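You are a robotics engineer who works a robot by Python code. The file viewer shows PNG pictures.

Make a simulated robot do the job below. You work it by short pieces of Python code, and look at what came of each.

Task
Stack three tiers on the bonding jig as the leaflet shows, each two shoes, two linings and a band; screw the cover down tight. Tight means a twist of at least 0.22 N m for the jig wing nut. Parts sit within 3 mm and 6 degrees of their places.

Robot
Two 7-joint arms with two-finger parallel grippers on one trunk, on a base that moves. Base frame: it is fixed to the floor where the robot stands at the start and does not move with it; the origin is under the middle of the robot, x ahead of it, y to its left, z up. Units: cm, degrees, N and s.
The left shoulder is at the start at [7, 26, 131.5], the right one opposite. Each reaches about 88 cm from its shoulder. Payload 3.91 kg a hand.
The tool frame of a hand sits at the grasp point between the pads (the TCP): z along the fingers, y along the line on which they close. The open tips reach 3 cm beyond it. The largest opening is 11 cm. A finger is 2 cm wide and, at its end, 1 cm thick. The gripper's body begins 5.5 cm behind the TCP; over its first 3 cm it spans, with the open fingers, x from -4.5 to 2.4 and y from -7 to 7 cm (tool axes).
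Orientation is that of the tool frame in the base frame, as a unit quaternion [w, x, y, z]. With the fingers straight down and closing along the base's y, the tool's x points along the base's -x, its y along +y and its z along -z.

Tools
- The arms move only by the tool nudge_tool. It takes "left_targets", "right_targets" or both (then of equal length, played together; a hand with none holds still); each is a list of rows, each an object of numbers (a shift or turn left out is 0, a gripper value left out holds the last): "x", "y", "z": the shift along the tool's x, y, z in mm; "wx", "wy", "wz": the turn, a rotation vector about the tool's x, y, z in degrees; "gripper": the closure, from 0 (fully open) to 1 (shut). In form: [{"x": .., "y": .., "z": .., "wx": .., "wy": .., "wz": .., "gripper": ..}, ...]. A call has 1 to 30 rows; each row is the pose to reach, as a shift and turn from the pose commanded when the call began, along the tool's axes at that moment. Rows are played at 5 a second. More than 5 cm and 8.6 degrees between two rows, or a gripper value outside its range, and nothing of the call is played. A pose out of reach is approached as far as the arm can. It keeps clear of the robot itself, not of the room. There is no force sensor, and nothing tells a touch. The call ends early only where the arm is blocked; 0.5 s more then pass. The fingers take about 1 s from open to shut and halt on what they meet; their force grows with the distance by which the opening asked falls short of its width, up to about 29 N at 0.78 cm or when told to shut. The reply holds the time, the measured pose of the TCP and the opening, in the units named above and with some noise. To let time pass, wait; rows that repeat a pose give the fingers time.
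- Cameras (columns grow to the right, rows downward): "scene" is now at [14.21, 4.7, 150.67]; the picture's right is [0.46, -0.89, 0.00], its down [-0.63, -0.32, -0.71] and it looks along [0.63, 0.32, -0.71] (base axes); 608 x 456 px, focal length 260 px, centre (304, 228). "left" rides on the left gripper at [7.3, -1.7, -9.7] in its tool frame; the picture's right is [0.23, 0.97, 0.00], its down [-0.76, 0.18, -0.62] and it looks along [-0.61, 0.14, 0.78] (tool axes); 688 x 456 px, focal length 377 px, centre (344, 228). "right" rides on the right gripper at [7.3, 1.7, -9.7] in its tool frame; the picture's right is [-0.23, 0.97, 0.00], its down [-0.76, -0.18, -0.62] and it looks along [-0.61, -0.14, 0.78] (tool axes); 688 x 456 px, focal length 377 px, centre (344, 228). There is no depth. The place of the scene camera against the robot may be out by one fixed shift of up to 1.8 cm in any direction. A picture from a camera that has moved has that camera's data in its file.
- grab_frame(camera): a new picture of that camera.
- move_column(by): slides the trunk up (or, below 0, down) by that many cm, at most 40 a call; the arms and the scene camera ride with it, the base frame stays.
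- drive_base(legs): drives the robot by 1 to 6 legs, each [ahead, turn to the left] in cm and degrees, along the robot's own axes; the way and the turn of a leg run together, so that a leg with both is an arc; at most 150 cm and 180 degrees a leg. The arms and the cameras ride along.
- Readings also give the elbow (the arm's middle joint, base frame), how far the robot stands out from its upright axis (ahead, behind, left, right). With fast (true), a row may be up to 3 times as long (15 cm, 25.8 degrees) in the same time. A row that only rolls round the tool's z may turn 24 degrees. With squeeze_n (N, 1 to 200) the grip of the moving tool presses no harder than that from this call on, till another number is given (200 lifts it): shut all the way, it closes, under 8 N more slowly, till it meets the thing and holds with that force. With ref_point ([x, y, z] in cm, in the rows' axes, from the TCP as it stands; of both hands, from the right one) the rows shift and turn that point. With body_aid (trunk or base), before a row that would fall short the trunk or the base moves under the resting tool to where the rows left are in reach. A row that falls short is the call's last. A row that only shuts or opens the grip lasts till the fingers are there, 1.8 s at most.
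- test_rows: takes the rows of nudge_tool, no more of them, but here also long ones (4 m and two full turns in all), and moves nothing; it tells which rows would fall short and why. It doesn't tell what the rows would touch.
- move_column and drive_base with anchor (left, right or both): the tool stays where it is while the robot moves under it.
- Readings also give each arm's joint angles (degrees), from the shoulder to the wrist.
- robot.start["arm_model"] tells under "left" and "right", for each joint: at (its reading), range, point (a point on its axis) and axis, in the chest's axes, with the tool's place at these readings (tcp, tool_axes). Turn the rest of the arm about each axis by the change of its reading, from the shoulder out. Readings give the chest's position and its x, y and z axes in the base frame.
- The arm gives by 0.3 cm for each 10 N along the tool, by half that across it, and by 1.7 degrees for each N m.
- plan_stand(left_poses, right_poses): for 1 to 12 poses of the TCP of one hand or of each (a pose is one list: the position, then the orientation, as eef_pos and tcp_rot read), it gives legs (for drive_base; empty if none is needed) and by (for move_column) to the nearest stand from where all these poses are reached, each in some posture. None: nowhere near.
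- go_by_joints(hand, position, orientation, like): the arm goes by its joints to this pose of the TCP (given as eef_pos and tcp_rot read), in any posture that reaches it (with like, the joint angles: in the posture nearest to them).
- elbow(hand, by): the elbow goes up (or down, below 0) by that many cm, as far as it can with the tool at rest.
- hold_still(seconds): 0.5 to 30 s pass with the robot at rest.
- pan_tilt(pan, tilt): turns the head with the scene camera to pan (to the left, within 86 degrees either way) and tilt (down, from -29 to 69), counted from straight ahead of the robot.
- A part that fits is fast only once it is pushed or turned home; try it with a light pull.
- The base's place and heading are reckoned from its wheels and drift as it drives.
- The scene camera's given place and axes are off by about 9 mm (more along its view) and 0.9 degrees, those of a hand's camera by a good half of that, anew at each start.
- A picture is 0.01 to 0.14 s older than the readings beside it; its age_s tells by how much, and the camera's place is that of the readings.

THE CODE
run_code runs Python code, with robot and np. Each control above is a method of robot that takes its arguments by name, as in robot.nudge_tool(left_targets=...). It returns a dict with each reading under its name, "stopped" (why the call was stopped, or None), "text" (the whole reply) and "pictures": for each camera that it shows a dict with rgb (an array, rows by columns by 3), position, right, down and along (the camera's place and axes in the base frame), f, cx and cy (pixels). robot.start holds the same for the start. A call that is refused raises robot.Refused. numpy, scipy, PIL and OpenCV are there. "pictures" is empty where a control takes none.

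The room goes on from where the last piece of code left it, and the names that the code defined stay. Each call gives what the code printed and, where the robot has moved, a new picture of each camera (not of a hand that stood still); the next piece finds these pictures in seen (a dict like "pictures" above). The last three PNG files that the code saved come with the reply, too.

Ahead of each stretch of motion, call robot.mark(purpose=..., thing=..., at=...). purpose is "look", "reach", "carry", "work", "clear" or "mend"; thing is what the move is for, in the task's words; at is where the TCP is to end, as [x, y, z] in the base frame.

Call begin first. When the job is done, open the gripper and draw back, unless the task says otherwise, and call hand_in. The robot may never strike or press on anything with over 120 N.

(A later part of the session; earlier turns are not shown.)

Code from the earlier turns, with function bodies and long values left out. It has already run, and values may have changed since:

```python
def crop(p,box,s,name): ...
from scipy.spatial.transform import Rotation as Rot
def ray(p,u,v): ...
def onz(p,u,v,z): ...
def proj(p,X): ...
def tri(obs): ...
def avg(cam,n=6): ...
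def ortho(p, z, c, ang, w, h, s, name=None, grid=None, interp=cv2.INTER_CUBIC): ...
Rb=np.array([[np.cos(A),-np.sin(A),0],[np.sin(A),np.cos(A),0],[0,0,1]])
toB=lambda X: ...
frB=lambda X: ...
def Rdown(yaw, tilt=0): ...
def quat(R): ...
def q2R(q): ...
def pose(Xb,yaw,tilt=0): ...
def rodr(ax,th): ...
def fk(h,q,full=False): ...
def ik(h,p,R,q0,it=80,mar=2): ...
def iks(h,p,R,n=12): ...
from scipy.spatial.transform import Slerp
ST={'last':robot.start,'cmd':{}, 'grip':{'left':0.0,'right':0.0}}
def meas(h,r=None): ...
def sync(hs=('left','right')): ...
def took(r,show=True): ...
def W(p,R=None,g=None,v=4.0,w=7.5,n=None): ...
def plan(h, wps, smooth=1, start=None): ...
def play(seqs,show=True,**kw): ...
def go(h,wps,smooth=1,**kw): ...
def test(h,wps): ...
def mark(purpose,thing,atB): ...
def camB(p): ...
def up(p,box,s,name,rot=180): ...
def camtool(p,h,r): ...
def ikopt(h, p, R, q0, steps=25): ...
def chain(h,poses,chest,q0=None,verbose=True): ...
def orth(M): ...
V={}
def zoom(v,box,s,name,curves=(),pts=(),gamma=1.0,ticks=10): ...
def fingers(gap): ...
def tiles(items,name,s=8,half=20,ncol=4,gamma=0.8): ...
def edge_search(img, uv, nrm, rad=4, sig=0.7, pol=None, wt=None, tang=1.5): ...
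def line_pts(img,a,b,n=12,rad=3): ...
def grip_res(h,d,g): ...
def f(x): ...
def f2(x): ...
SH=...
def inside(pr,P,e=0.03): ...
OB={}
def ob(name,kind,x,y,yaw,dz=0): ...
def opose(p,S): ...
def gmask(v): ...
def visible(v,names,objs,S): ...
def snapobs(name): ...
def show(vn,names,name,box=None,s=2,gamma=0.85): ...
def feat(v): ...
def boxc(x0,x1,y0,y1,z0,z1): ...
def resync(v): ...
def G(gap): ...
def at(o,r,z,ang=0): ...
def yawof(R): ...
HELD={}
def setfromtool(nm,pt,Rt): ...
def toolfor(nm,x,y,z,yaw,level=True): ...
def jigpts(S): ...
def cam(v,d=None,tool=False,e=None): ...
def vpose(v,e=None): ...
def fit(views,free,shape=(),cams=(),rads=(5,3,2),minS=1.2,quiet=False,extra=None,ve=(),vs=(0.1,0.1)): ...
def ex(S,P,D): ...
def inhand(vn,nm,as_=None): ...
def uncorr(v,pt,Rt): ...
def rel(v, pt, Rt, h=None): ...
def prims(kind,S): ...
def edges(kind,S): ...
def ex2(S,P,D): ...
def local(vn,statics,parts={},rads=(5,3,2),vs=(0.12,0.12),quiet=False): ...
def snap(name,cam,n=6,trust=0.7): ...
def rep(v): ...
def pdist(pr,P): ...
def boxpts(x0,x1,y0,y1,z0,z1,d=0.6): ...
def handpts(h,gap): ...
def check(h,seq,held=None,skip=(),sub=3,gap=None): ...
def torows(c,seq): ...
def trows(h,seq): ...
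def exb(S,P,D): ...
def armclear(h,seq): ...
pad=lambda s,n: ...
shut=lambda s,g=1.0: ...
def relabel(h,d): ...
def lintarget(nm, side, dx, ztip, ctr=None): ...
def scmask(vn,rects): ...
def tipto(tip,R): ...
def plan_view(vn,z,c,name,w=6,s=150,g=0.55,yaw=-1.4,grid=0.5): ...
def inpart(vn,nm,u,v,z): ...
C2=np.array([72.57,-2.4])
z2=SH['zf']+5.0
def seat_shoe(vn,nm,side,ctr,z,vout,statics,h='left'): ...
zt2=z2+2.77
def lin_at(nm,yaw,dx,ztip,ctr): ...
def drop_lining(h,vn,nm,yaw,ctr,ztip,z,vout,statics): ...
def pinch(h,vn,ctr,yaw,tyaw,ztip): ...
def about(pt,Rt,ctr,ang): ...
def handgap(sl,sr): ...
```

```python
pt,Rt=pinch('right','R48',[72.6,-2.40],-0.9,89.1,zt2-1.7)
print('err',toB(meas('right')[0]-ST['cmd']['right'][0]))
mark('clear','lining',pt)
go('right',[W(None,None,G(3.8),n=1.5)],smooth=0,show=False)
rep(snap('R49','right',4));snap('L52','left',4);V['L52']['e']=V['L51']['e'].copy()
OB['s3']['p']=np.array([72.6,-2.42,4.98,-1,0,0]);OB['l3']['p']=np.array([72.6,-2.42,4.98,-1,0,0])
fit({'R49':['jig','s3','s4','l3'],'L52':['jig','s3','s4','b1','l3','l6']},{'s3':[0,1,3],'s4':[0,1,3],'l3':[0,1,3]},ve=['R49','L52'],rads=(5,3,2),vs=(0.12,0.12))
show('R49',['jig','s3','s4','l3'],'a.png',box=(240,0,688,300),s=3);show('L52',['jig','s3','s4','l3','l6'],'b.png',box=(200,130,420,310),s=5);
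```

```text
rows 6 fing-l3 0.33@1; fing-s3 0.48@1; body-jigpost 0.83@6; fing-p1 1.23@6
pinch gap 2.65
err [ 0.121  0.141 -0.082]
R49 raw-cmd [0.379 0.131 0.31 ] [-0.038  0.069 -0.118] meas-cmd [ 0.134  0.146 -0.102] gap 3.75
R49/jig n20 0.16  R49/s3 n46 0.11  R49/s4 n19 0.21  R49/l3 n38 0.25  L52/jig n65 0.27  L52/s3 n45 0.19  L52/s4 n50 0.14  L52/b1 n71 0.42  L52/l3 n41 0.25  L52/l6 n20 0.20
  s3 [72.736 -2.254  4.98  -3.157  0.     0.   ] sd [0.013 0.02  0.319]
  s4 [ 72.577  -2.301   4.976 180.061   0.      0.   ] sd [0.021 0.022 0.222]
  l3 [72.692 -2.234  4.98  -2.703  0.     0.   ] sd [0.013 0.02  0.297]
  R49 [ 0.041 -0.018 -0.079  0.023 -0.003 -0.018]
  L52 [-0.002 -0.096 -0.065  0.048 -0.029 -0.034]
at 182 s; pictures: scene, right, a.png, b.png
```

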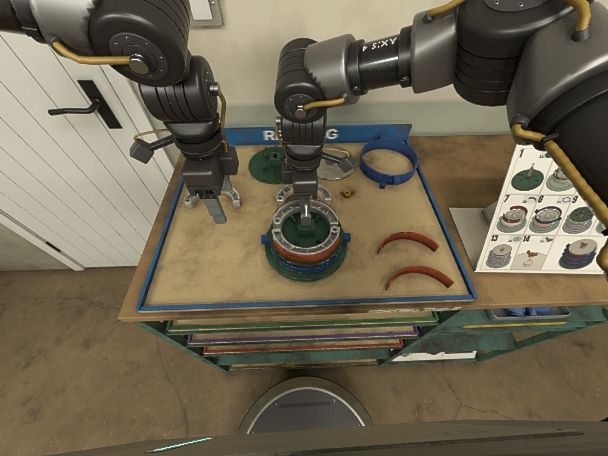

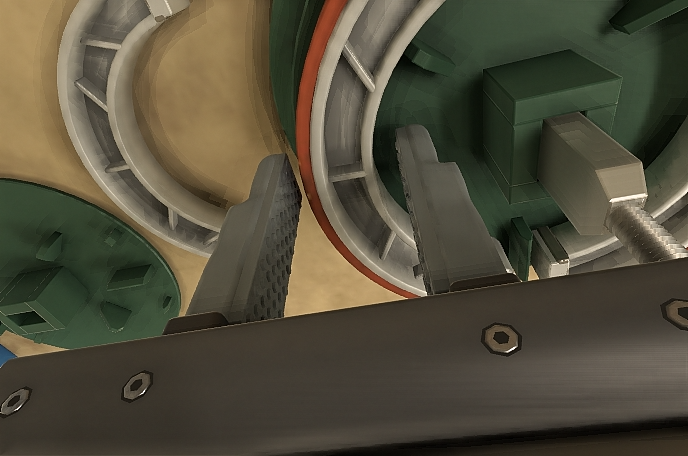

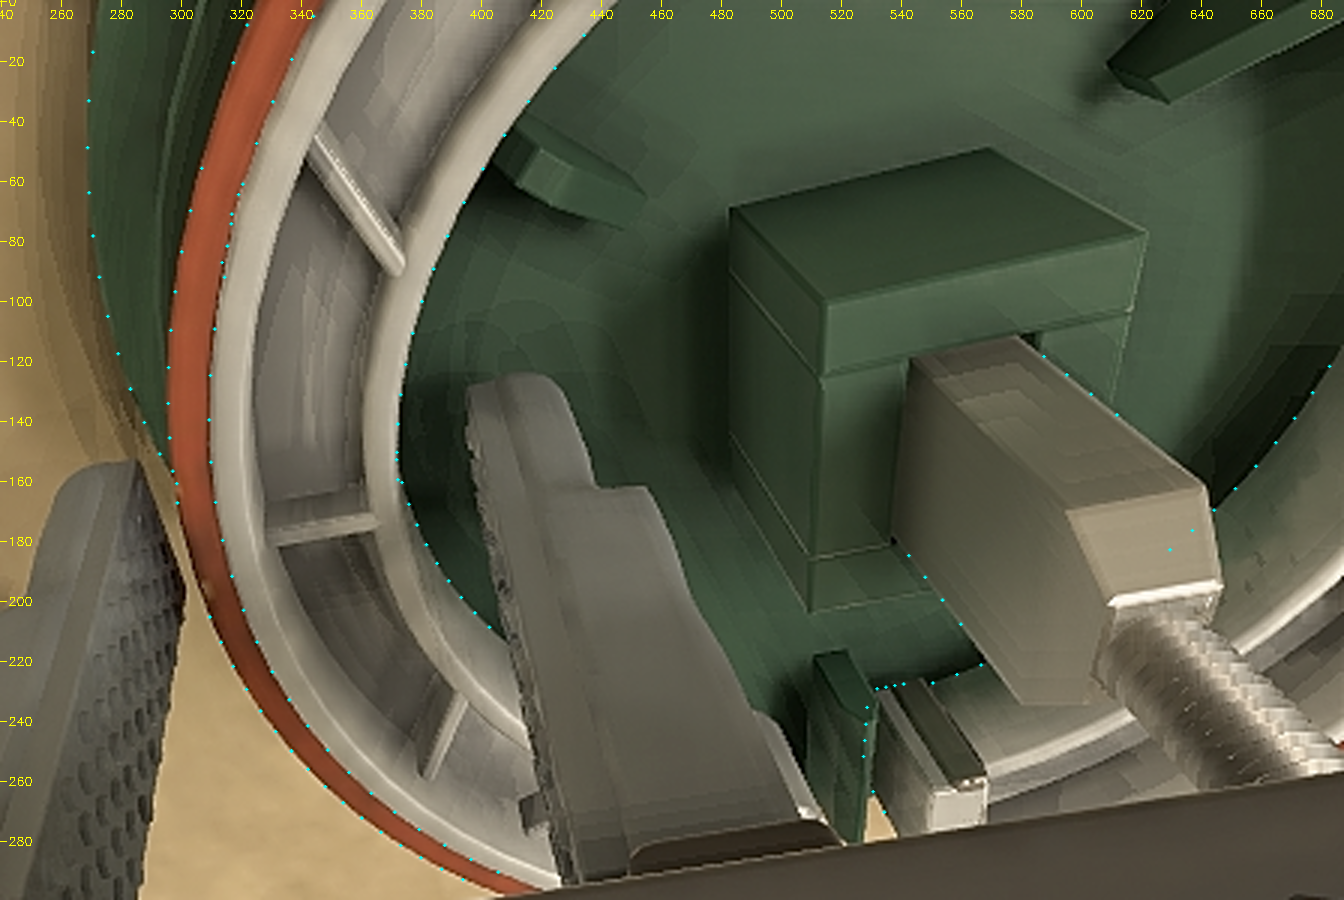

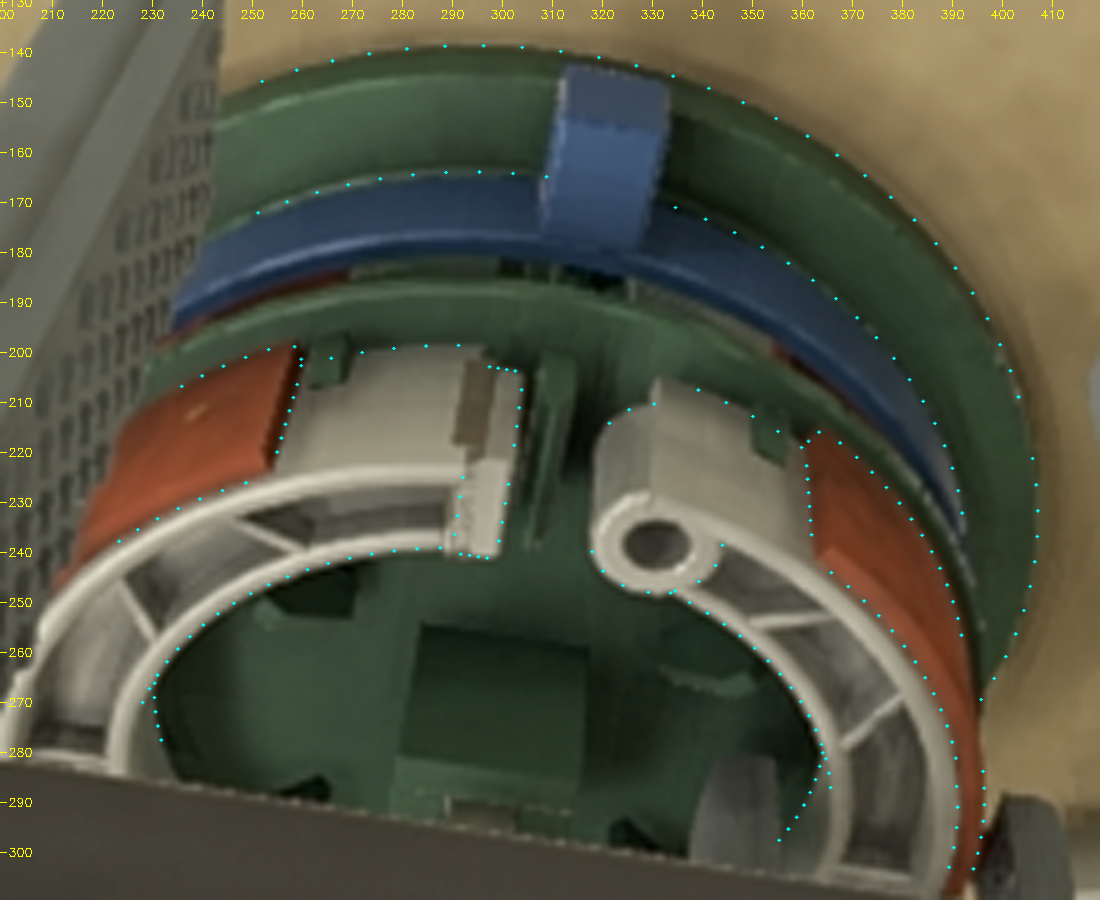

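```python
print(vpose(V['R49'])[0],yawof(vpose(V['R49'])[1]),toB(ST['cmd']['right'][0]))
c=toB(ST['cmd']['right'][0]);Rc_=Rb.T@ST['cmd']['right'][1]
p2_,R2_=about(c,Rc_,[72.72,-2.25],2.1);p2_=p2_+[-0.2,-0.15,0]
mark('mend','shoe and lining',p2_)
r0=(ST['cmd']['right'][0],ST['cmd']['right'][1],1.0)
play({'right':[r0]},show=False);print('gap',ST['last']['right_finger_gap'],toB(meas('right')[0]-ST['cmd']['right'][0]))
go('right',[W(p2_,R2_,n=3),W(None,n=1)],smooth=0,show=False);print('err',toB(meas('right')[0]-ST['cmd']['right'][0]))
mark('clear','lining',p2_)
go('right',[W(None,None,G(3.8),n=2)],smooth=0,show=False)
rep(snap('R50','right',4));snap('L53','left',4);V['L53']['e']=V['L52']['e'].copy()
OB['s3']['p']=np.array([72.6,-2.40,4.98,-1,0,0]);OB['l3']['p']=np.array([72.6,-2.40,4.98,-1,0,0])
fit({'R50':['jig','s3','s4','l3'],'L53':['jig','s3','s4','b1','l3','l6']},{'s3':[0,1,3],'s4':[0,1,3],'l3':[0,1,3]},ve=['R50','L53'],rads=(5,3,2),vs=(0.12,0.12))
show('R50',['jig','s3','s4','l3'],'a.png',box=(240,0,688,300),s=3);show('L53',['jig','s3','s4','l3','l6'],'b.png',box=(200,130,420,310),s=5);
```

```text
[79.155 -2.445 98.064] 89.23845326921226 [79.036 -2.469 98.112]
gap 2.7 [ 0.152  0.138 -0.082]
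err [0.174 0.156 0.048]
R50 raw-cmd [0.255 0.056 0.44 ] [-0.107  0.109  0.146] meas-cmd [0.178 0.165 0.078] gap 3.71
R50/jig n19 0.15  R50/s3 n46 0.11  R50/s4 n19 0.16  R50/l3 n37 0.25  L53/jig n65 0.25  L53/s3 n41 0.16  L53/s4 n50 0.13  L53/b1 n72 0.43  L53/l3 n42 0.18  L53/l6 n20 0.20
  s3 [72.509 -2.38   4.98  -1.134  0.     0.   ] sd [0.013 0.019 0.335]
  s4 [ 72.575  -2.301   4.976 180.003   0.      0.   ] sd [0.02  0.021 0.235]
  l3 [72.462 -2.366  4.98  -1.029  0.     0.   ] sd [0.014 0.02  0.32 ]
  R50 [ 0.013  0.031 -0.03   0.047 -0.02  -0.002]
  L53 [-0.006 -0.099 -0.053  0.059 -0.029 -0.043]
at 195 s; pictures: scene, a.png, b.png
```

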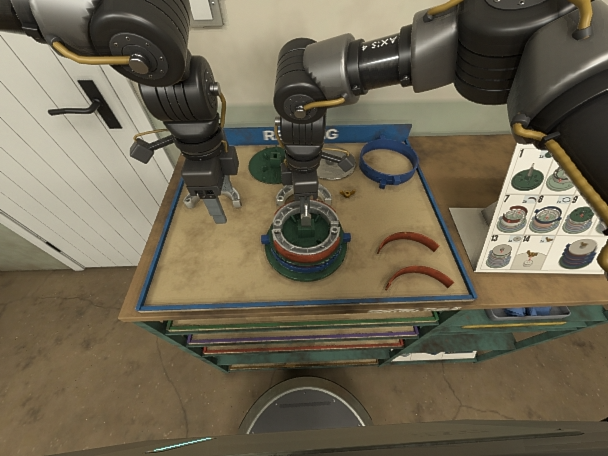

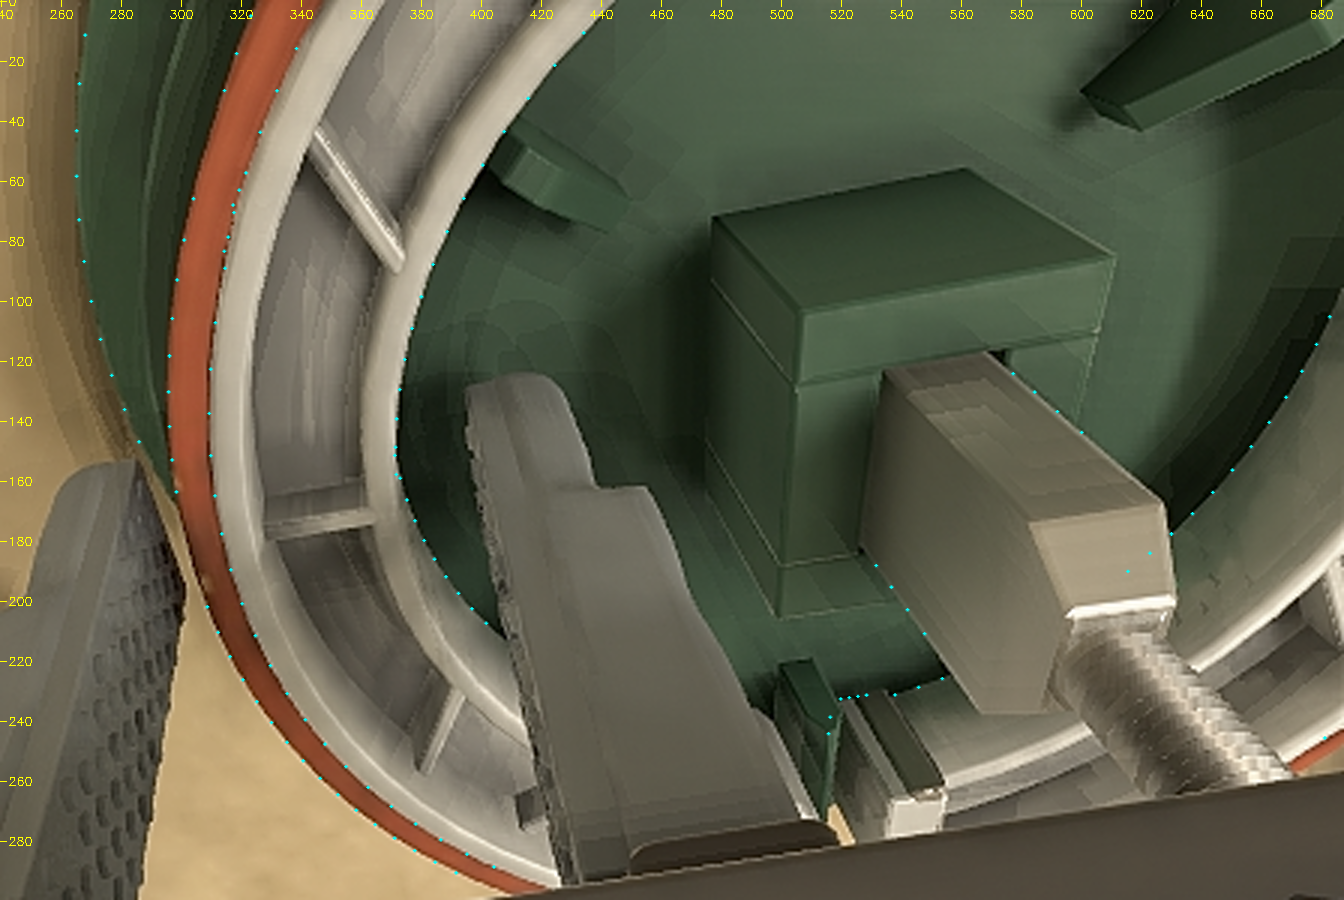

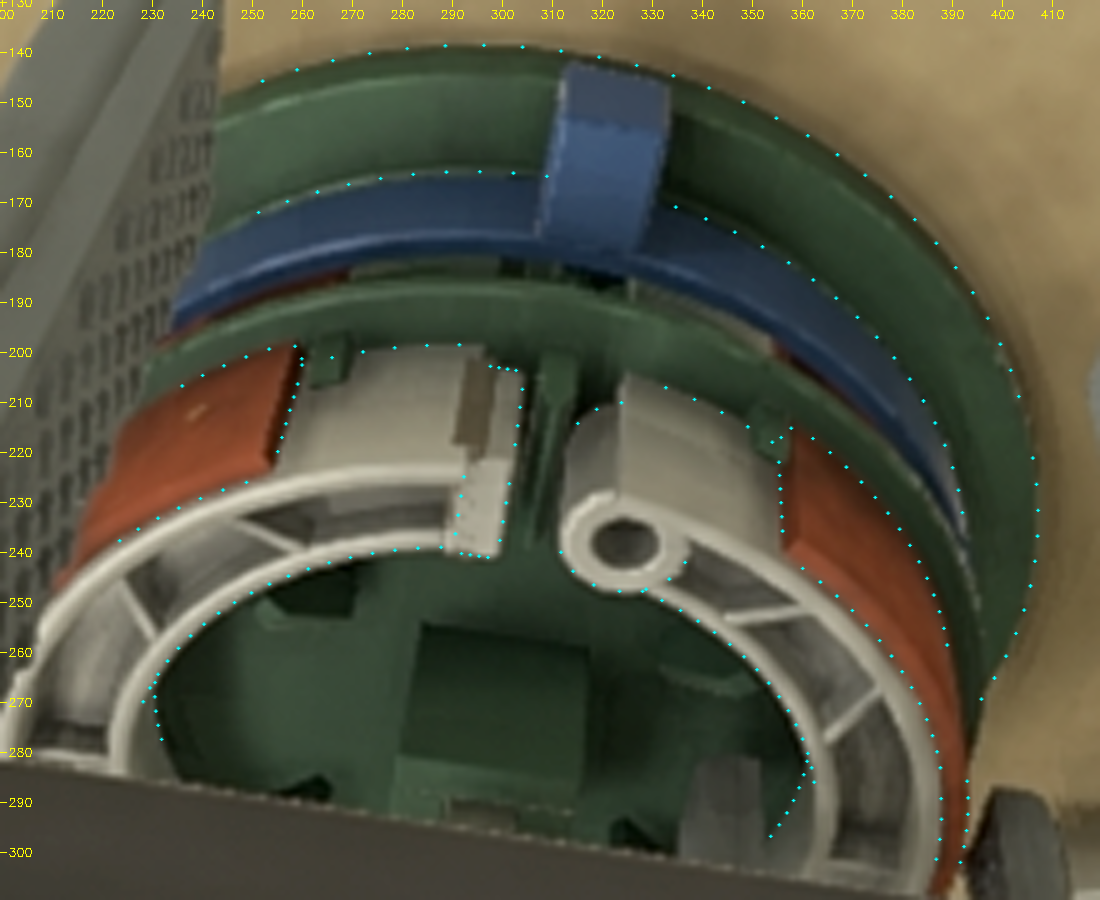

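```python
zf=SH['zf']
c=toB(ST['cmd']['right'][0]);g_=at('b2',9.47,zf+1.77+0.15+3,90);Rg=Rdown(OB['b2']['p'][3]-90);print(g_)
sr=plan('right',[W(c+[0,0,2.2],None,v=2.5),W(c+[0.6,-0.6,4.6],None),W([g_[0]-0.8,g_[1]+1.5,g_[2]+5],Rdown(4),G(3.4)),W(g_+[0,0,2.6],Rg,G(3.4),v=2)],smooth=1.5)
check('right',sr);armclear('right',sr)
if trows('right',sr):
    mark('reach','band',g_);play({'right':sr})
    rep(snap('R51','right',5));local('R51',['b3'],{'b2':[0,1,3]});show('R51',['b2','b3'],'a.png')
```

```text
[ 89.941 -28.394  93.836]
rows 17 fing-l3 0.45@1; body-jigpost 0.77@1; fing-s3 0.84@1; fing-b2 1.02@17
arm axis to leaflet 12.9 q [ 101.   19. -125.   61.  -66.   24.  135.] margin 18
every row is in reach
t 198.5 stopped None
  left B [ 72.935  13.447 107.01 ] gap 7.0 err [-0.065 -0.053  0.01 ] [ 0.087 -0.352 -0.171] q [116.0, 19.5, -110.4, 110.9, -71.0, 18.6, 89.0]
  right B [ 90.024 -28.27   96.58 ] gap 3.44 err [0.084 0.123 0.144] [ 0.174 -0.274 -0.182] q [98.9, 18.9, -119.3, 58.4, -71.2, 20.7, 131.8]
  chest [ 24.593  -0.255 124.41 ]
R51 raw-cmd [ 0.191 -0.063  0.346] [ 0.066 -0.265 -0.17 ] meas-cmd [0.084 0.123 0.144] gap 3.44
R51/b3 n37 0.30  R51/b2 n56 0.26
  b2 [ 99.366 -28.592   1.769  88.724   0.      0.   ] sd [0.02  0.022 0.19 ]
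  R51 [-0.093  0.095  0.055 -0.015  0.013  0.113]
  true tool [ 89.889 -28.289  96.565] yaw -1.28 true-cmd [-0.052  0.105  0.129] [ 0.051 -0.253 -0.057]
at 199 s; pictures: scene, right, a.png
```

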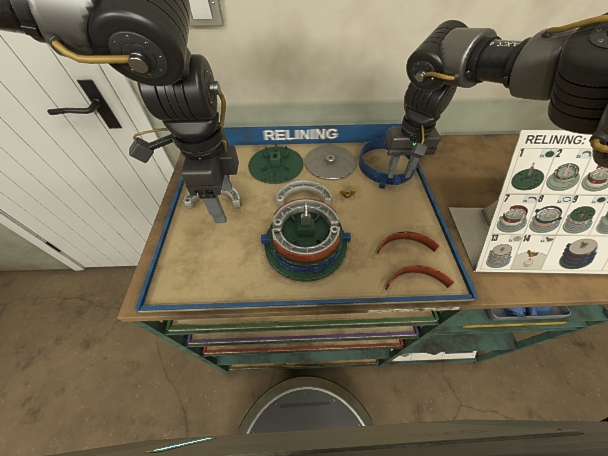

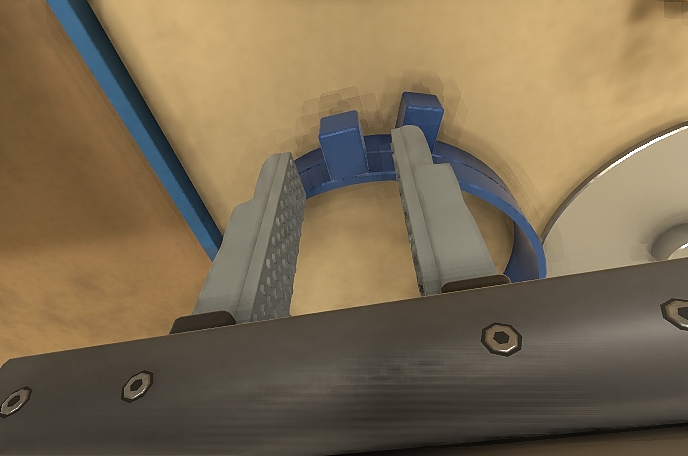

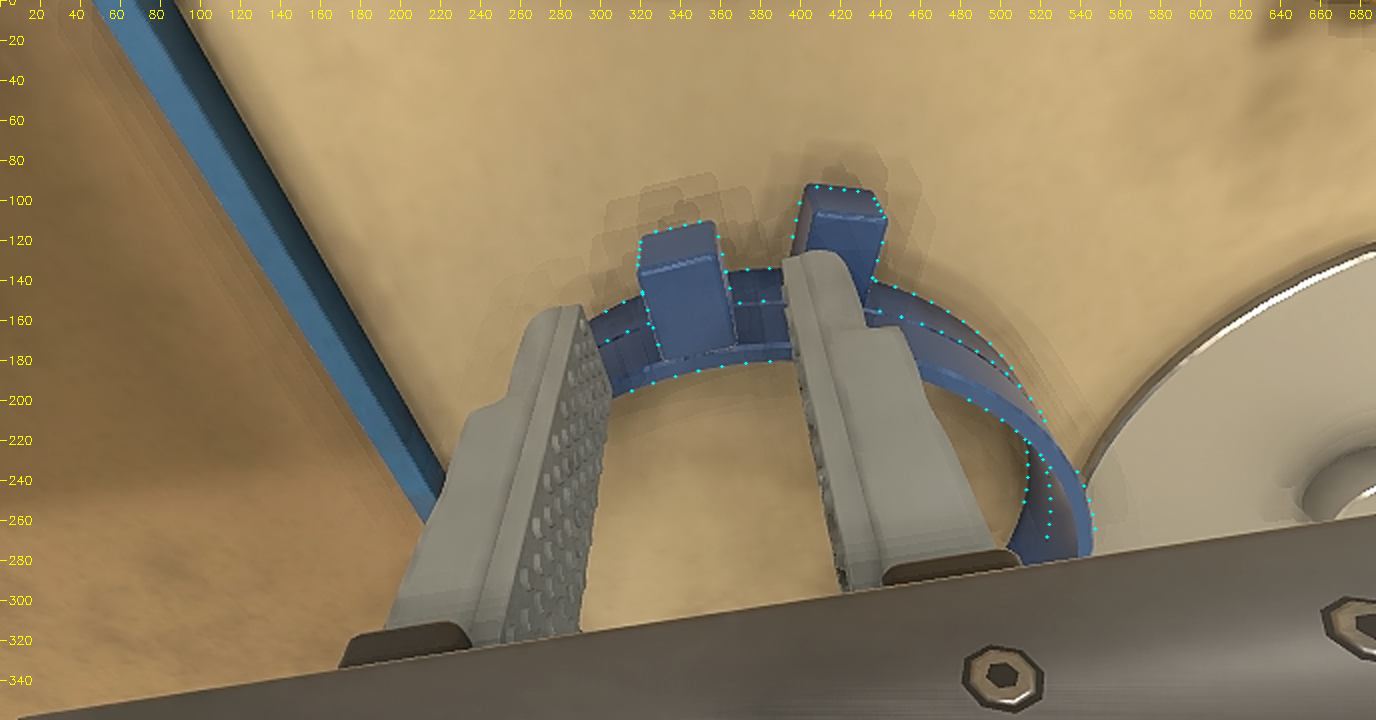

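```python
pt,Rt=rel(V['R51'],at('b2',9.47,zf+1.77+0.2+3,90),Rdown(OB['b2']['p'][3]-90))
sr=plan('right',[W(pt,Rt,G(3.0),v=1.2)],smooth=0.6);check('right',sr)
mark('reach','band',pt);play({'right':shut(sr)})
rep(snap('R52','right',3));local('R52',['b3'],{'b2':[0,1,3]});inhand('R52','b2');show('R52',['b2','b3'],'a.png');print(HELD['b2'][1])
```

```text
rows 3 fing-b3 0.06@3; fing-b2 0.19@3
t 200.2 stopped None
  left B [ 72.961  13.457 106.99 ] gap 7.0 err [-0.039 -0.043 -0.01 ] [ 0.087 -0.352 -0.171] q [116.0, 19.5, -110.3, 110.9, -71.0, 18.6, 89.0]
  right B [ 90.11  -28.571  94.01 ] gap 1.55 err [ 0.159 -0.085  0.253] [ 0.137 -0.39  -0.183] q [96.1, 18.6, -119.4, 56.8, -69.4, 19.6, 131.3]
  chest [ 24.632  -0.24  124.41 ]
R52 raw-cmd [0.181 0.034 0.406] [ 0.083 -0.365 -0.096] meas-cmd [ 0.159 -0.085  0.253] gap 1.55
R52/b3 n32 0.43  R52/b2 n32 0.19
  b2 [ 99.38  -28.582   1.769  88.953   0.      0.   ] sd [0.025 0.023 2.258]
  R52 [-0.042  0.086  0.053 -0.005  0.013  0.081]
  true tool [ 89.96  -28.408  93.909] yaw -1.23 true-cmd [0.009 0.078 0.152] [ 0.079 -0.352 -0.015]
in hand b2 [-9.417  0.027  3.24 ]
[[ 0.003  1.    -0.002]
 [ 1.    -0.003  0.001]
 [ 0.001 -0.002 -1.   ]]
at 200 s; pictures: scene, right, a.png
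```

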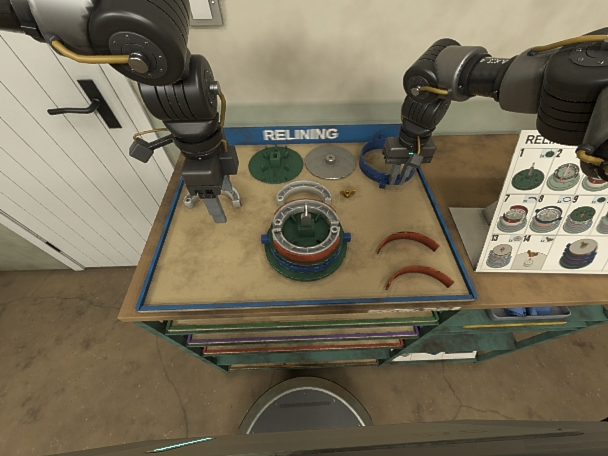

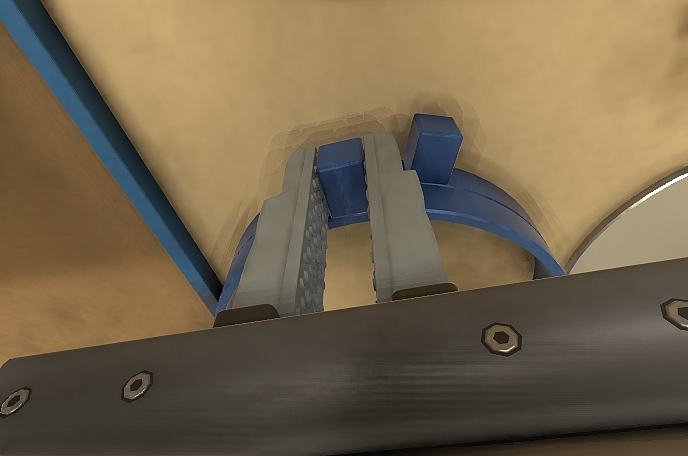

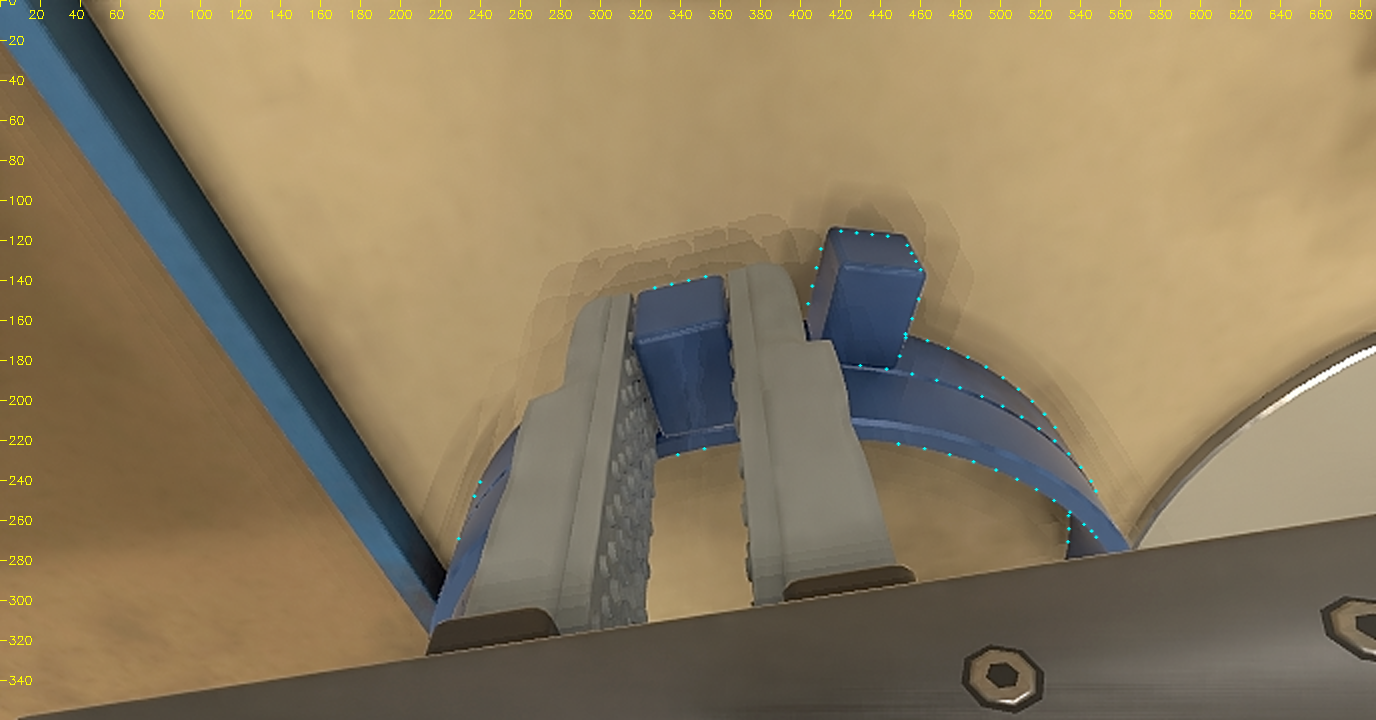

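```python
c=toB(ST['cmd']['right'][0]);CB=[72.54,-2.36]
pt,Rt=toolfor('b2',CB[0]-0.05,CB[1],zt2+0.6,-1.0+180);print(pt,yawof(Rt))
sr=plan('right',[W(c+[0,0,2.0],None,v=2),W(c+[-1.5,1,7],Rdown(10)),W([79,-20,107.8],Rdown(62)),W([pt[0]+0.5,pt[1]-0.5,107.8],Rt),W(pt+[0,0,5],v=3),W(pt,v=2)],smooth=1.5)
check('right',sr,'b2');armclear('right',sr)
l0=(ST['cmd']['left'][0],ST['cmd']['left'][1],ST['grip']['left']);handgap([l0],sr)
if trows('right',sr):
    mark('carry','band',pt);play({'right':sr})
    rep(snap('R53','right',5));snap('L54','left',5);V['L54']['e']=V['L53']['e'].copy();snap('S40','scene',8)
    setfromtool('b2',*vpose(V['R53']));print(OB['b2']['p'])
    show('R53',['b2','s3','s4','l3','l6','jig'],'a.png');show('L54',['b2','s3','s4','l3','l6','jig','b1'],'b.png',box=(200,130,420,310),s=5)
```

```text
[ 72.323 -11.781 100.509] 88.8126674966418
rows 18 held-b3 -0.03@1; fing-b3 0.35@1; held-l6 0.71@18; held-l3 0.73@18; held-s4 0.82@18; held-s3 0.83@18; held-back 0.95@1; held-jigpost 1.25@12; fing-s3 1.39@18; fing-s4 1.47@18
arm axis to leaflet 11.6 q [ 114.   13. -121.  111.  -58.   13.   96.] margin 26
hand gap (15.7, 15)
every row is in reach
t 204.3 stopped None
  left B [ 72.974  13.485 106.95 ] gap 7.0 err [-0.026 -0.015 -0.05 ] [ 0.087 -0.352 -0.171] q [116.1, 19.5, -110.3, 110.9, -71.0, 18.6, 88.9]
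  right B [ 72.412 -11.551 100.59 ] gap 1.55 err [0.089 0.23  0.081] [-0.583 -0.335 -0.225] q [110.2, 13.8, -114.8, 109.4, -65.6, 11.9, 94.8]
  chest [ 24.602  -0.357 124.3  ]
R53 raw-cmd [0.243 0.064 0.306] [-0.457 -0.356 -0.038] meas-cmd [0.089 0.23  0.081] gap 1.55
[ 72.566  -2.342   8.354 178.962  -0.458  -0.356]
at 204 s; pictures: scene, right, a.png, b.png
```

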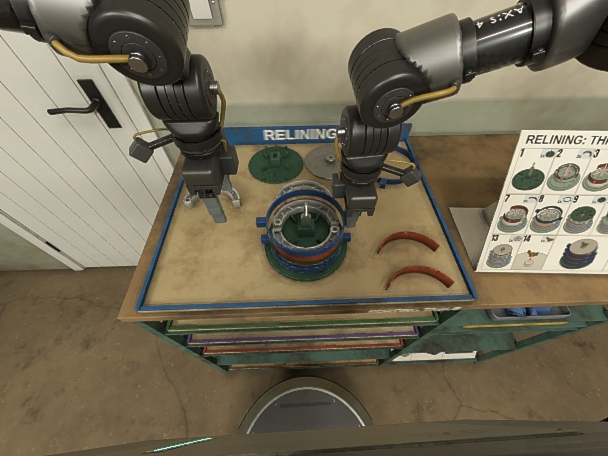

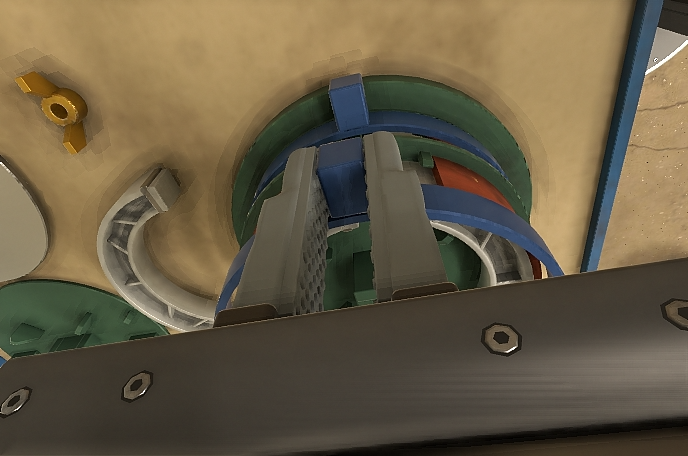

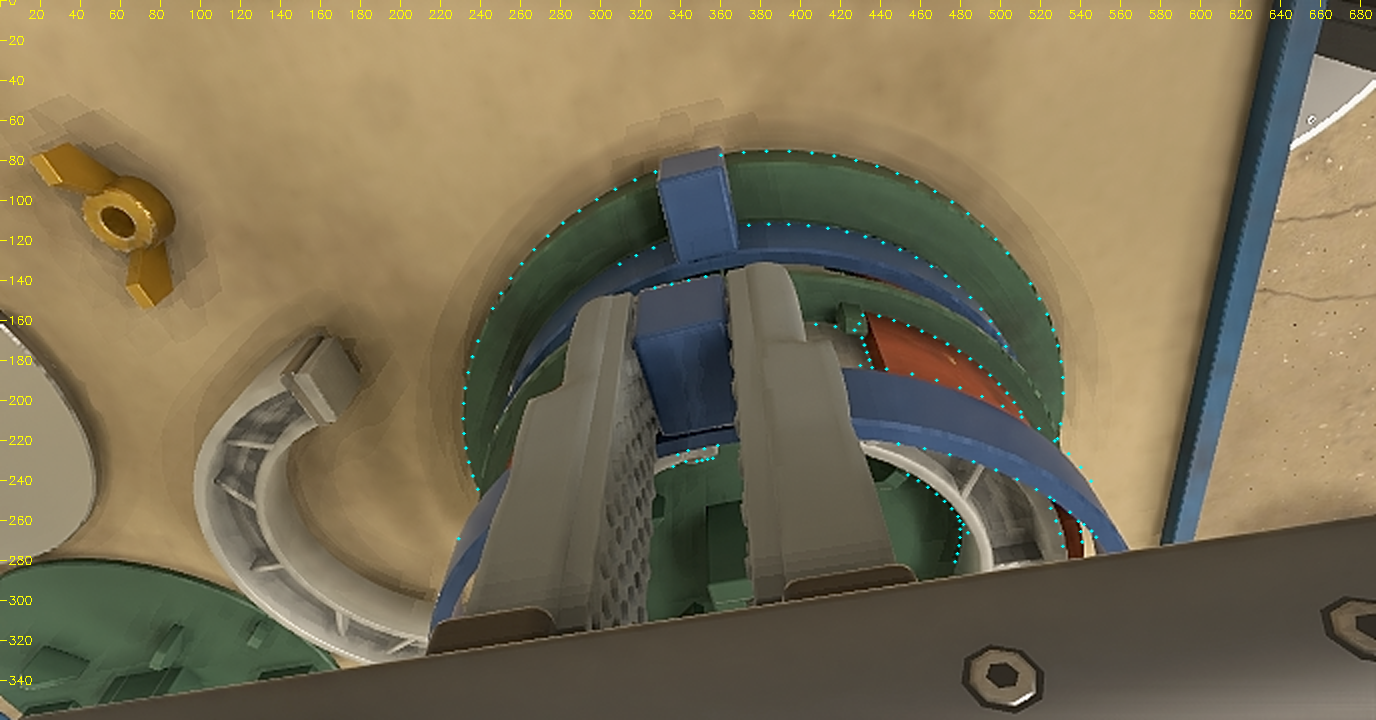

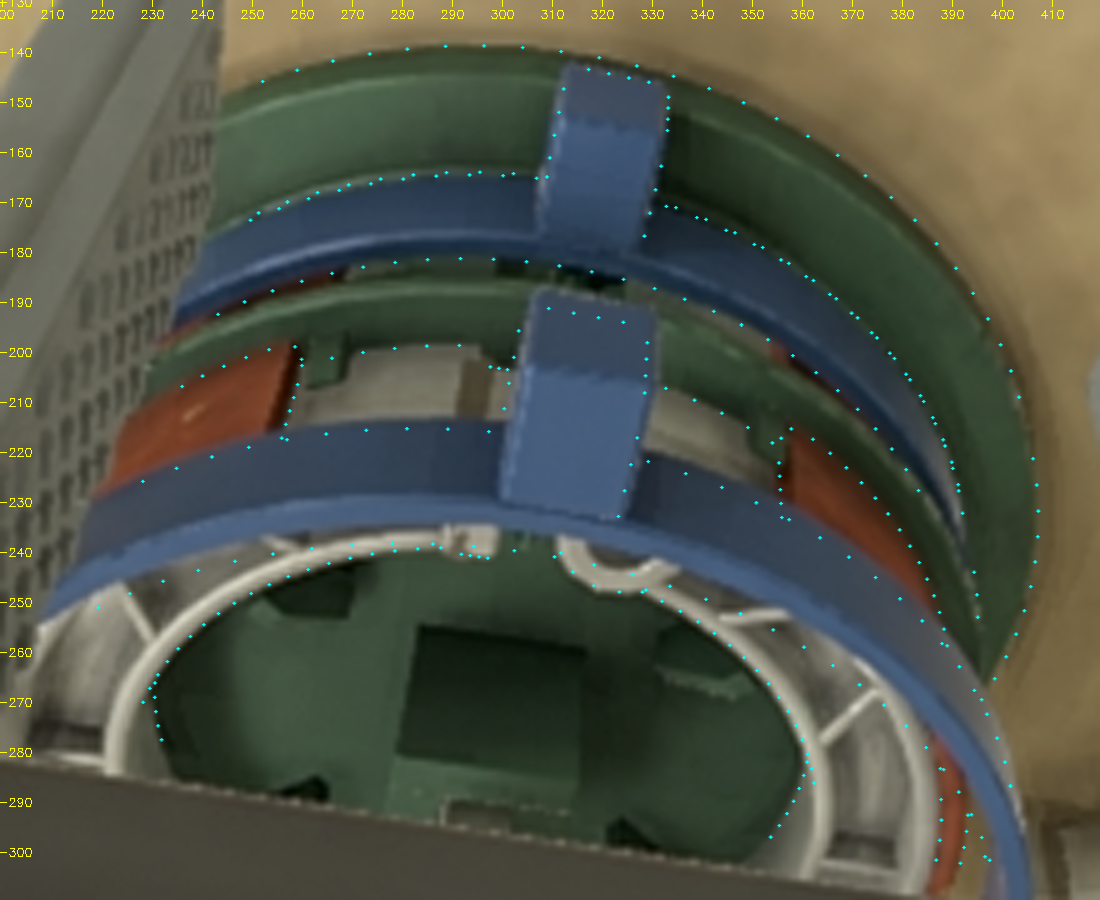

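```python
print([k for k in V if k.startswith('S')][-6:],[ (k,V[k].get('e')) for k in V if k.startswith('S') and 'e' in V[k]][-3:])
OB['l6']['p'][:4]=[72.62,-2.33,4.98,179.8]
scmask('S40',[(328,100,420,232)])
fit({'R53':['jig','b1','s4','l6','b2'],'L54':['jig','b1','s3','s4','l3','l6','b2'],'S40':['jig','b1','b2','s3','s4']},{'b2':[0,1,2,3,4,5]},ve=['R53','L54','S40'],rads=(4,3,2),vs=(0.12,0.12))
pt_,Rt_=vpose(V['R53']);print(pt_-V['R53']['cmd'][0]);inhand('R53','b2','tmp');print(HELD['b2'][0])
show('R53',['b2','s3','s4','l3','l6','jig','b1'],'a.png',box=(200,60,580,330),s=3);show('L54',['b2','s3','s4','l3','l6','jig','b1'],'b.png',box=(200,130,420,310),s=5);show('S40',['b2','jig','b1','s3','s4'],'c.png',box=(250,180,360,290),s=9);
```

```text
['S33', 'S34', 'S36', 'S38', 'S39', 'S40'] []
R53/jig n70 0.17  R53/b1 n64 0.50  R53/s4 n21 0.27  R53/l6 n24 0.16  R53/b2 n34 0.45  L54/jig n64 0.24  L54/b1 n72 0.41  L54/s3 n38 0.16  L54/s4 n39 0.13  L54/l3 n28 0.32  L54/l6 n11 1.02  L54/b2 n77 0.37  S40/jig n110 0.15  S40/b1 n102 0.22  S40/b2 n168 0.31  S40/s3 n81 0.22  S40/s4 n51 0.09
  b2 [ 72.669  -2.256   8.175 178.77   -0.974  -0.297] sd [0.016 0.02  0.02  0.148 0.197 0.204]
  R53 [ 0.056  0.056 -0.016 -0.102  0.121 -0.014]
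  L54 [ 0.04  -0.1   -0.061  0.053 -0.047 -0.057]
  S40 [0. 0. 0. 0. 0. 0.]
[0.106 0.1   0.042]
in hand b2 [-9.455 -0.023  3.385]
[-9.417  0.027  3.24 ]
at 204 s; pictures: a.png, b.png, c.png
```

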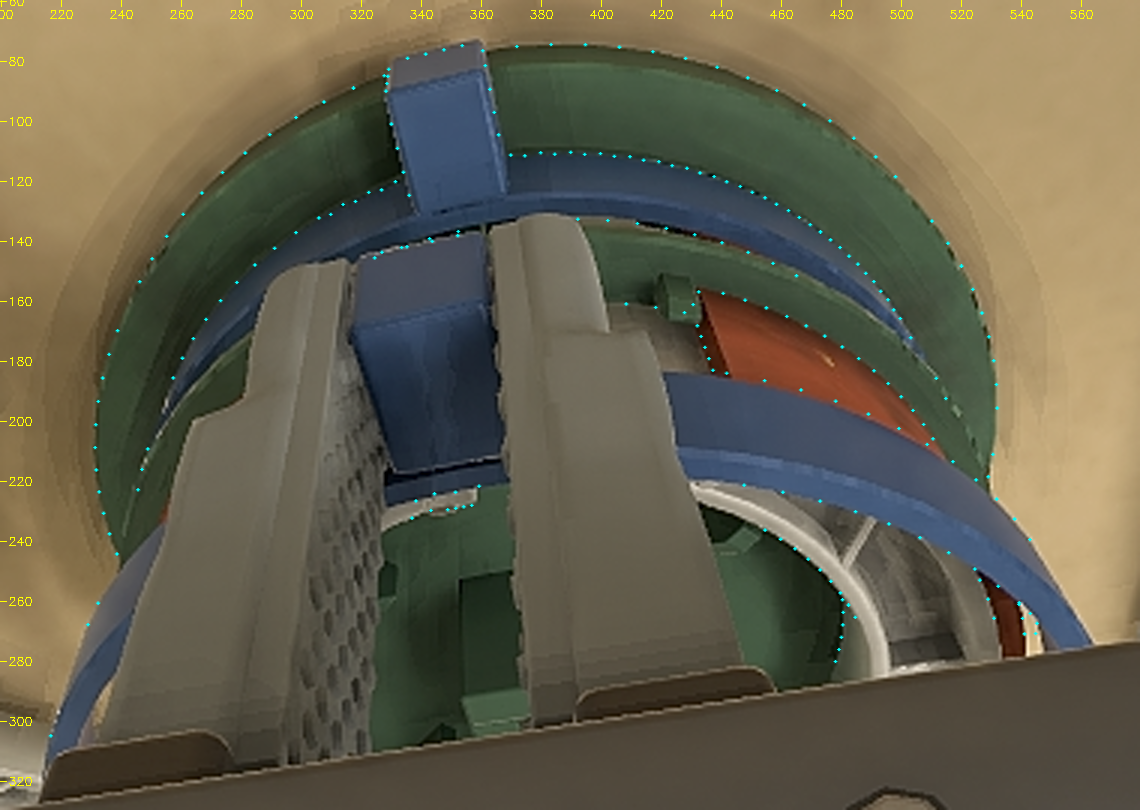

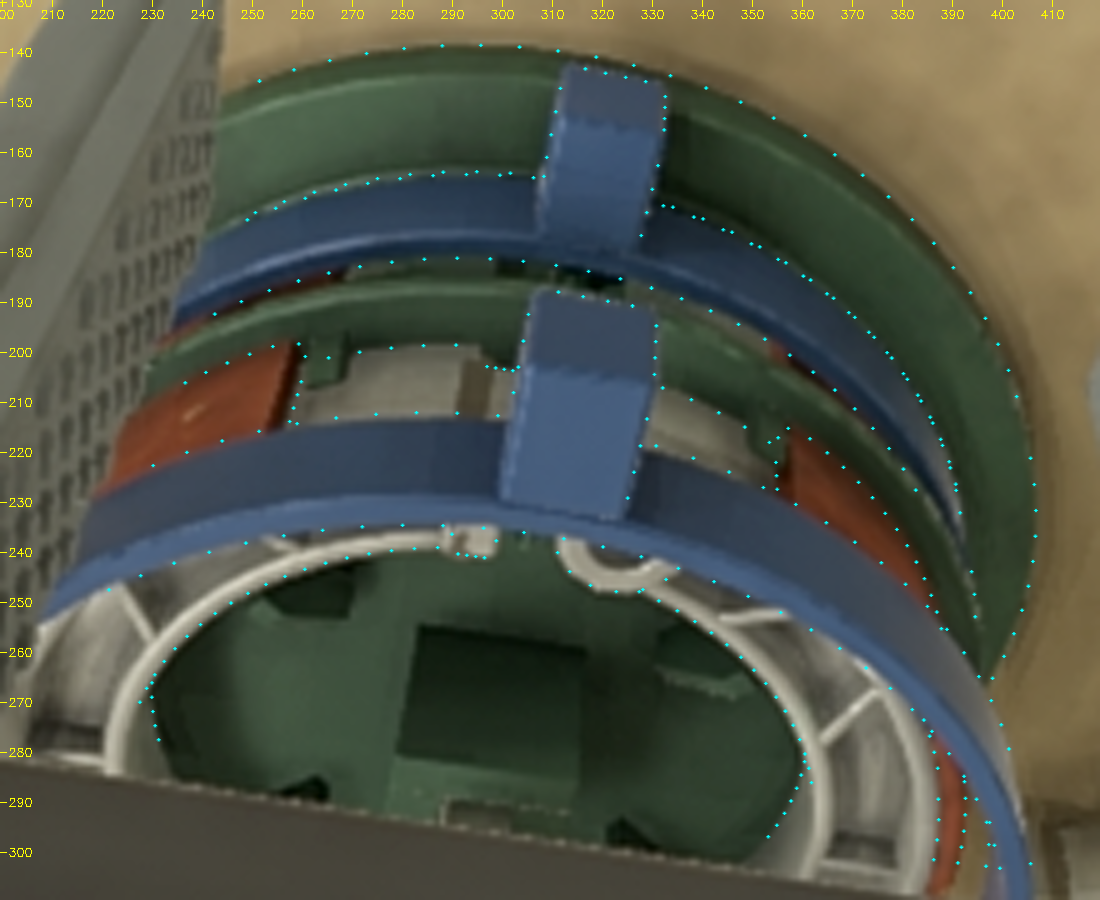

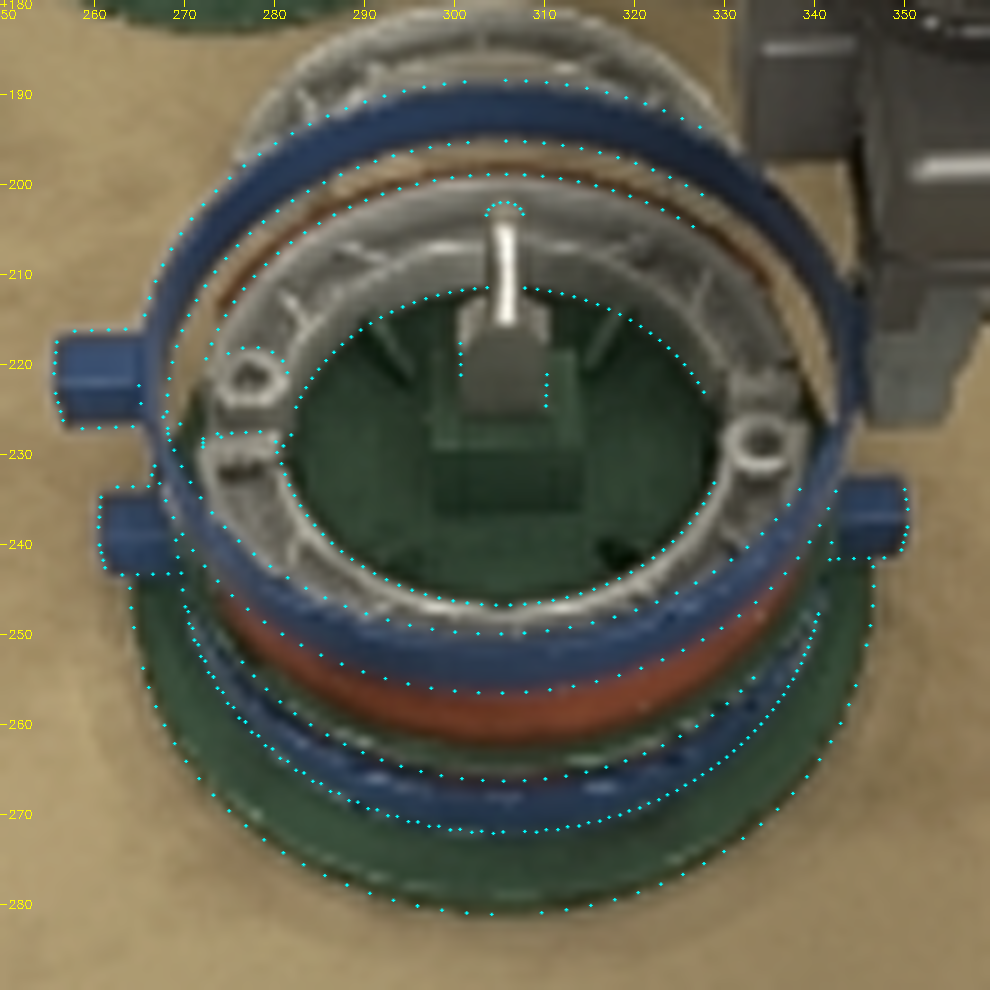

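```python
HELD['b2']=HELD['tmp']
pt,Rt=rel(V['R53'],*toolfor('b2',72.56,-2.35,z2,179.0));Rt=Slerp([0,1],Rot.from_matrix([V['R53']['cmd'][1],Rt]))(0.8).as_matrix()
c=toB(ST['cmd']['right'][0]);print(c,pt);mark('carry','band',pt)
go('right',[W([pt[0],pt[1],c[2]-0.15],Rt,n=1.2),W(pt+[0,0,1.8],v=0.4)],smooth=0.6,show=False)
print('err',toB(meas('right')[0]-ST['cmd']['right'][0]))
rep(snap('R54','right',3));snap('L55','left',4);V['L55']['e']=V['L54']['e'].copy();V['R54']['e']=V['R53']['e'].copy()
setfromtool('b2',*vpose(V['R54']));print(OB['b2']['p'])
fit({'R54':['jig','b1','b2'],'L55':['jig','b1','s3','s4','b2']},{'b2':[0,1,2,3,4,5]},ve=['R54','L55'],rads=(4,3,2),vs=(0.12,0.12))
show('L55',['b2','s3','s4','l3','l6','jig','b1'],'b.png',box=(200,130,420,310),s=5);
```

```text
[ 72.323 -11.781 100.509] [ 72.27  -11.934  97.174]
err [0.059 0.123 0.096]
R54 raw-cmd [ 0.24  -0.017  0.323] [ 0.015 -0.033  0.194] meas-cmd [0.059 0.123 0.096] gap 1.55
[ 72.509  -2.362   6.85  179.186   0.276   0.265]
R54/jig n68 0.15  R54/b1 n58 0.53  R54/b2 n34 0.43  L55/jig n64 0.25  L55/b1 n72 0.47  L55/s3 n39 0.10  L55/s4 n41 0.16  L55/b2 n78 0.33
  b2 [ 72.495  -2.449   6.876 179.191   0.302   0.239] sd [0.019 0.03  0.023 0.158 0.268 0.274]
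  R54 [ 0.05  -0.032  0.011 -0.039  0.037  0.039]
  L55 [ 0.027 -0.09  -0.061  0.039 -0.024 -0.063]
at 206 s; pictures: scene, right, b.png
```

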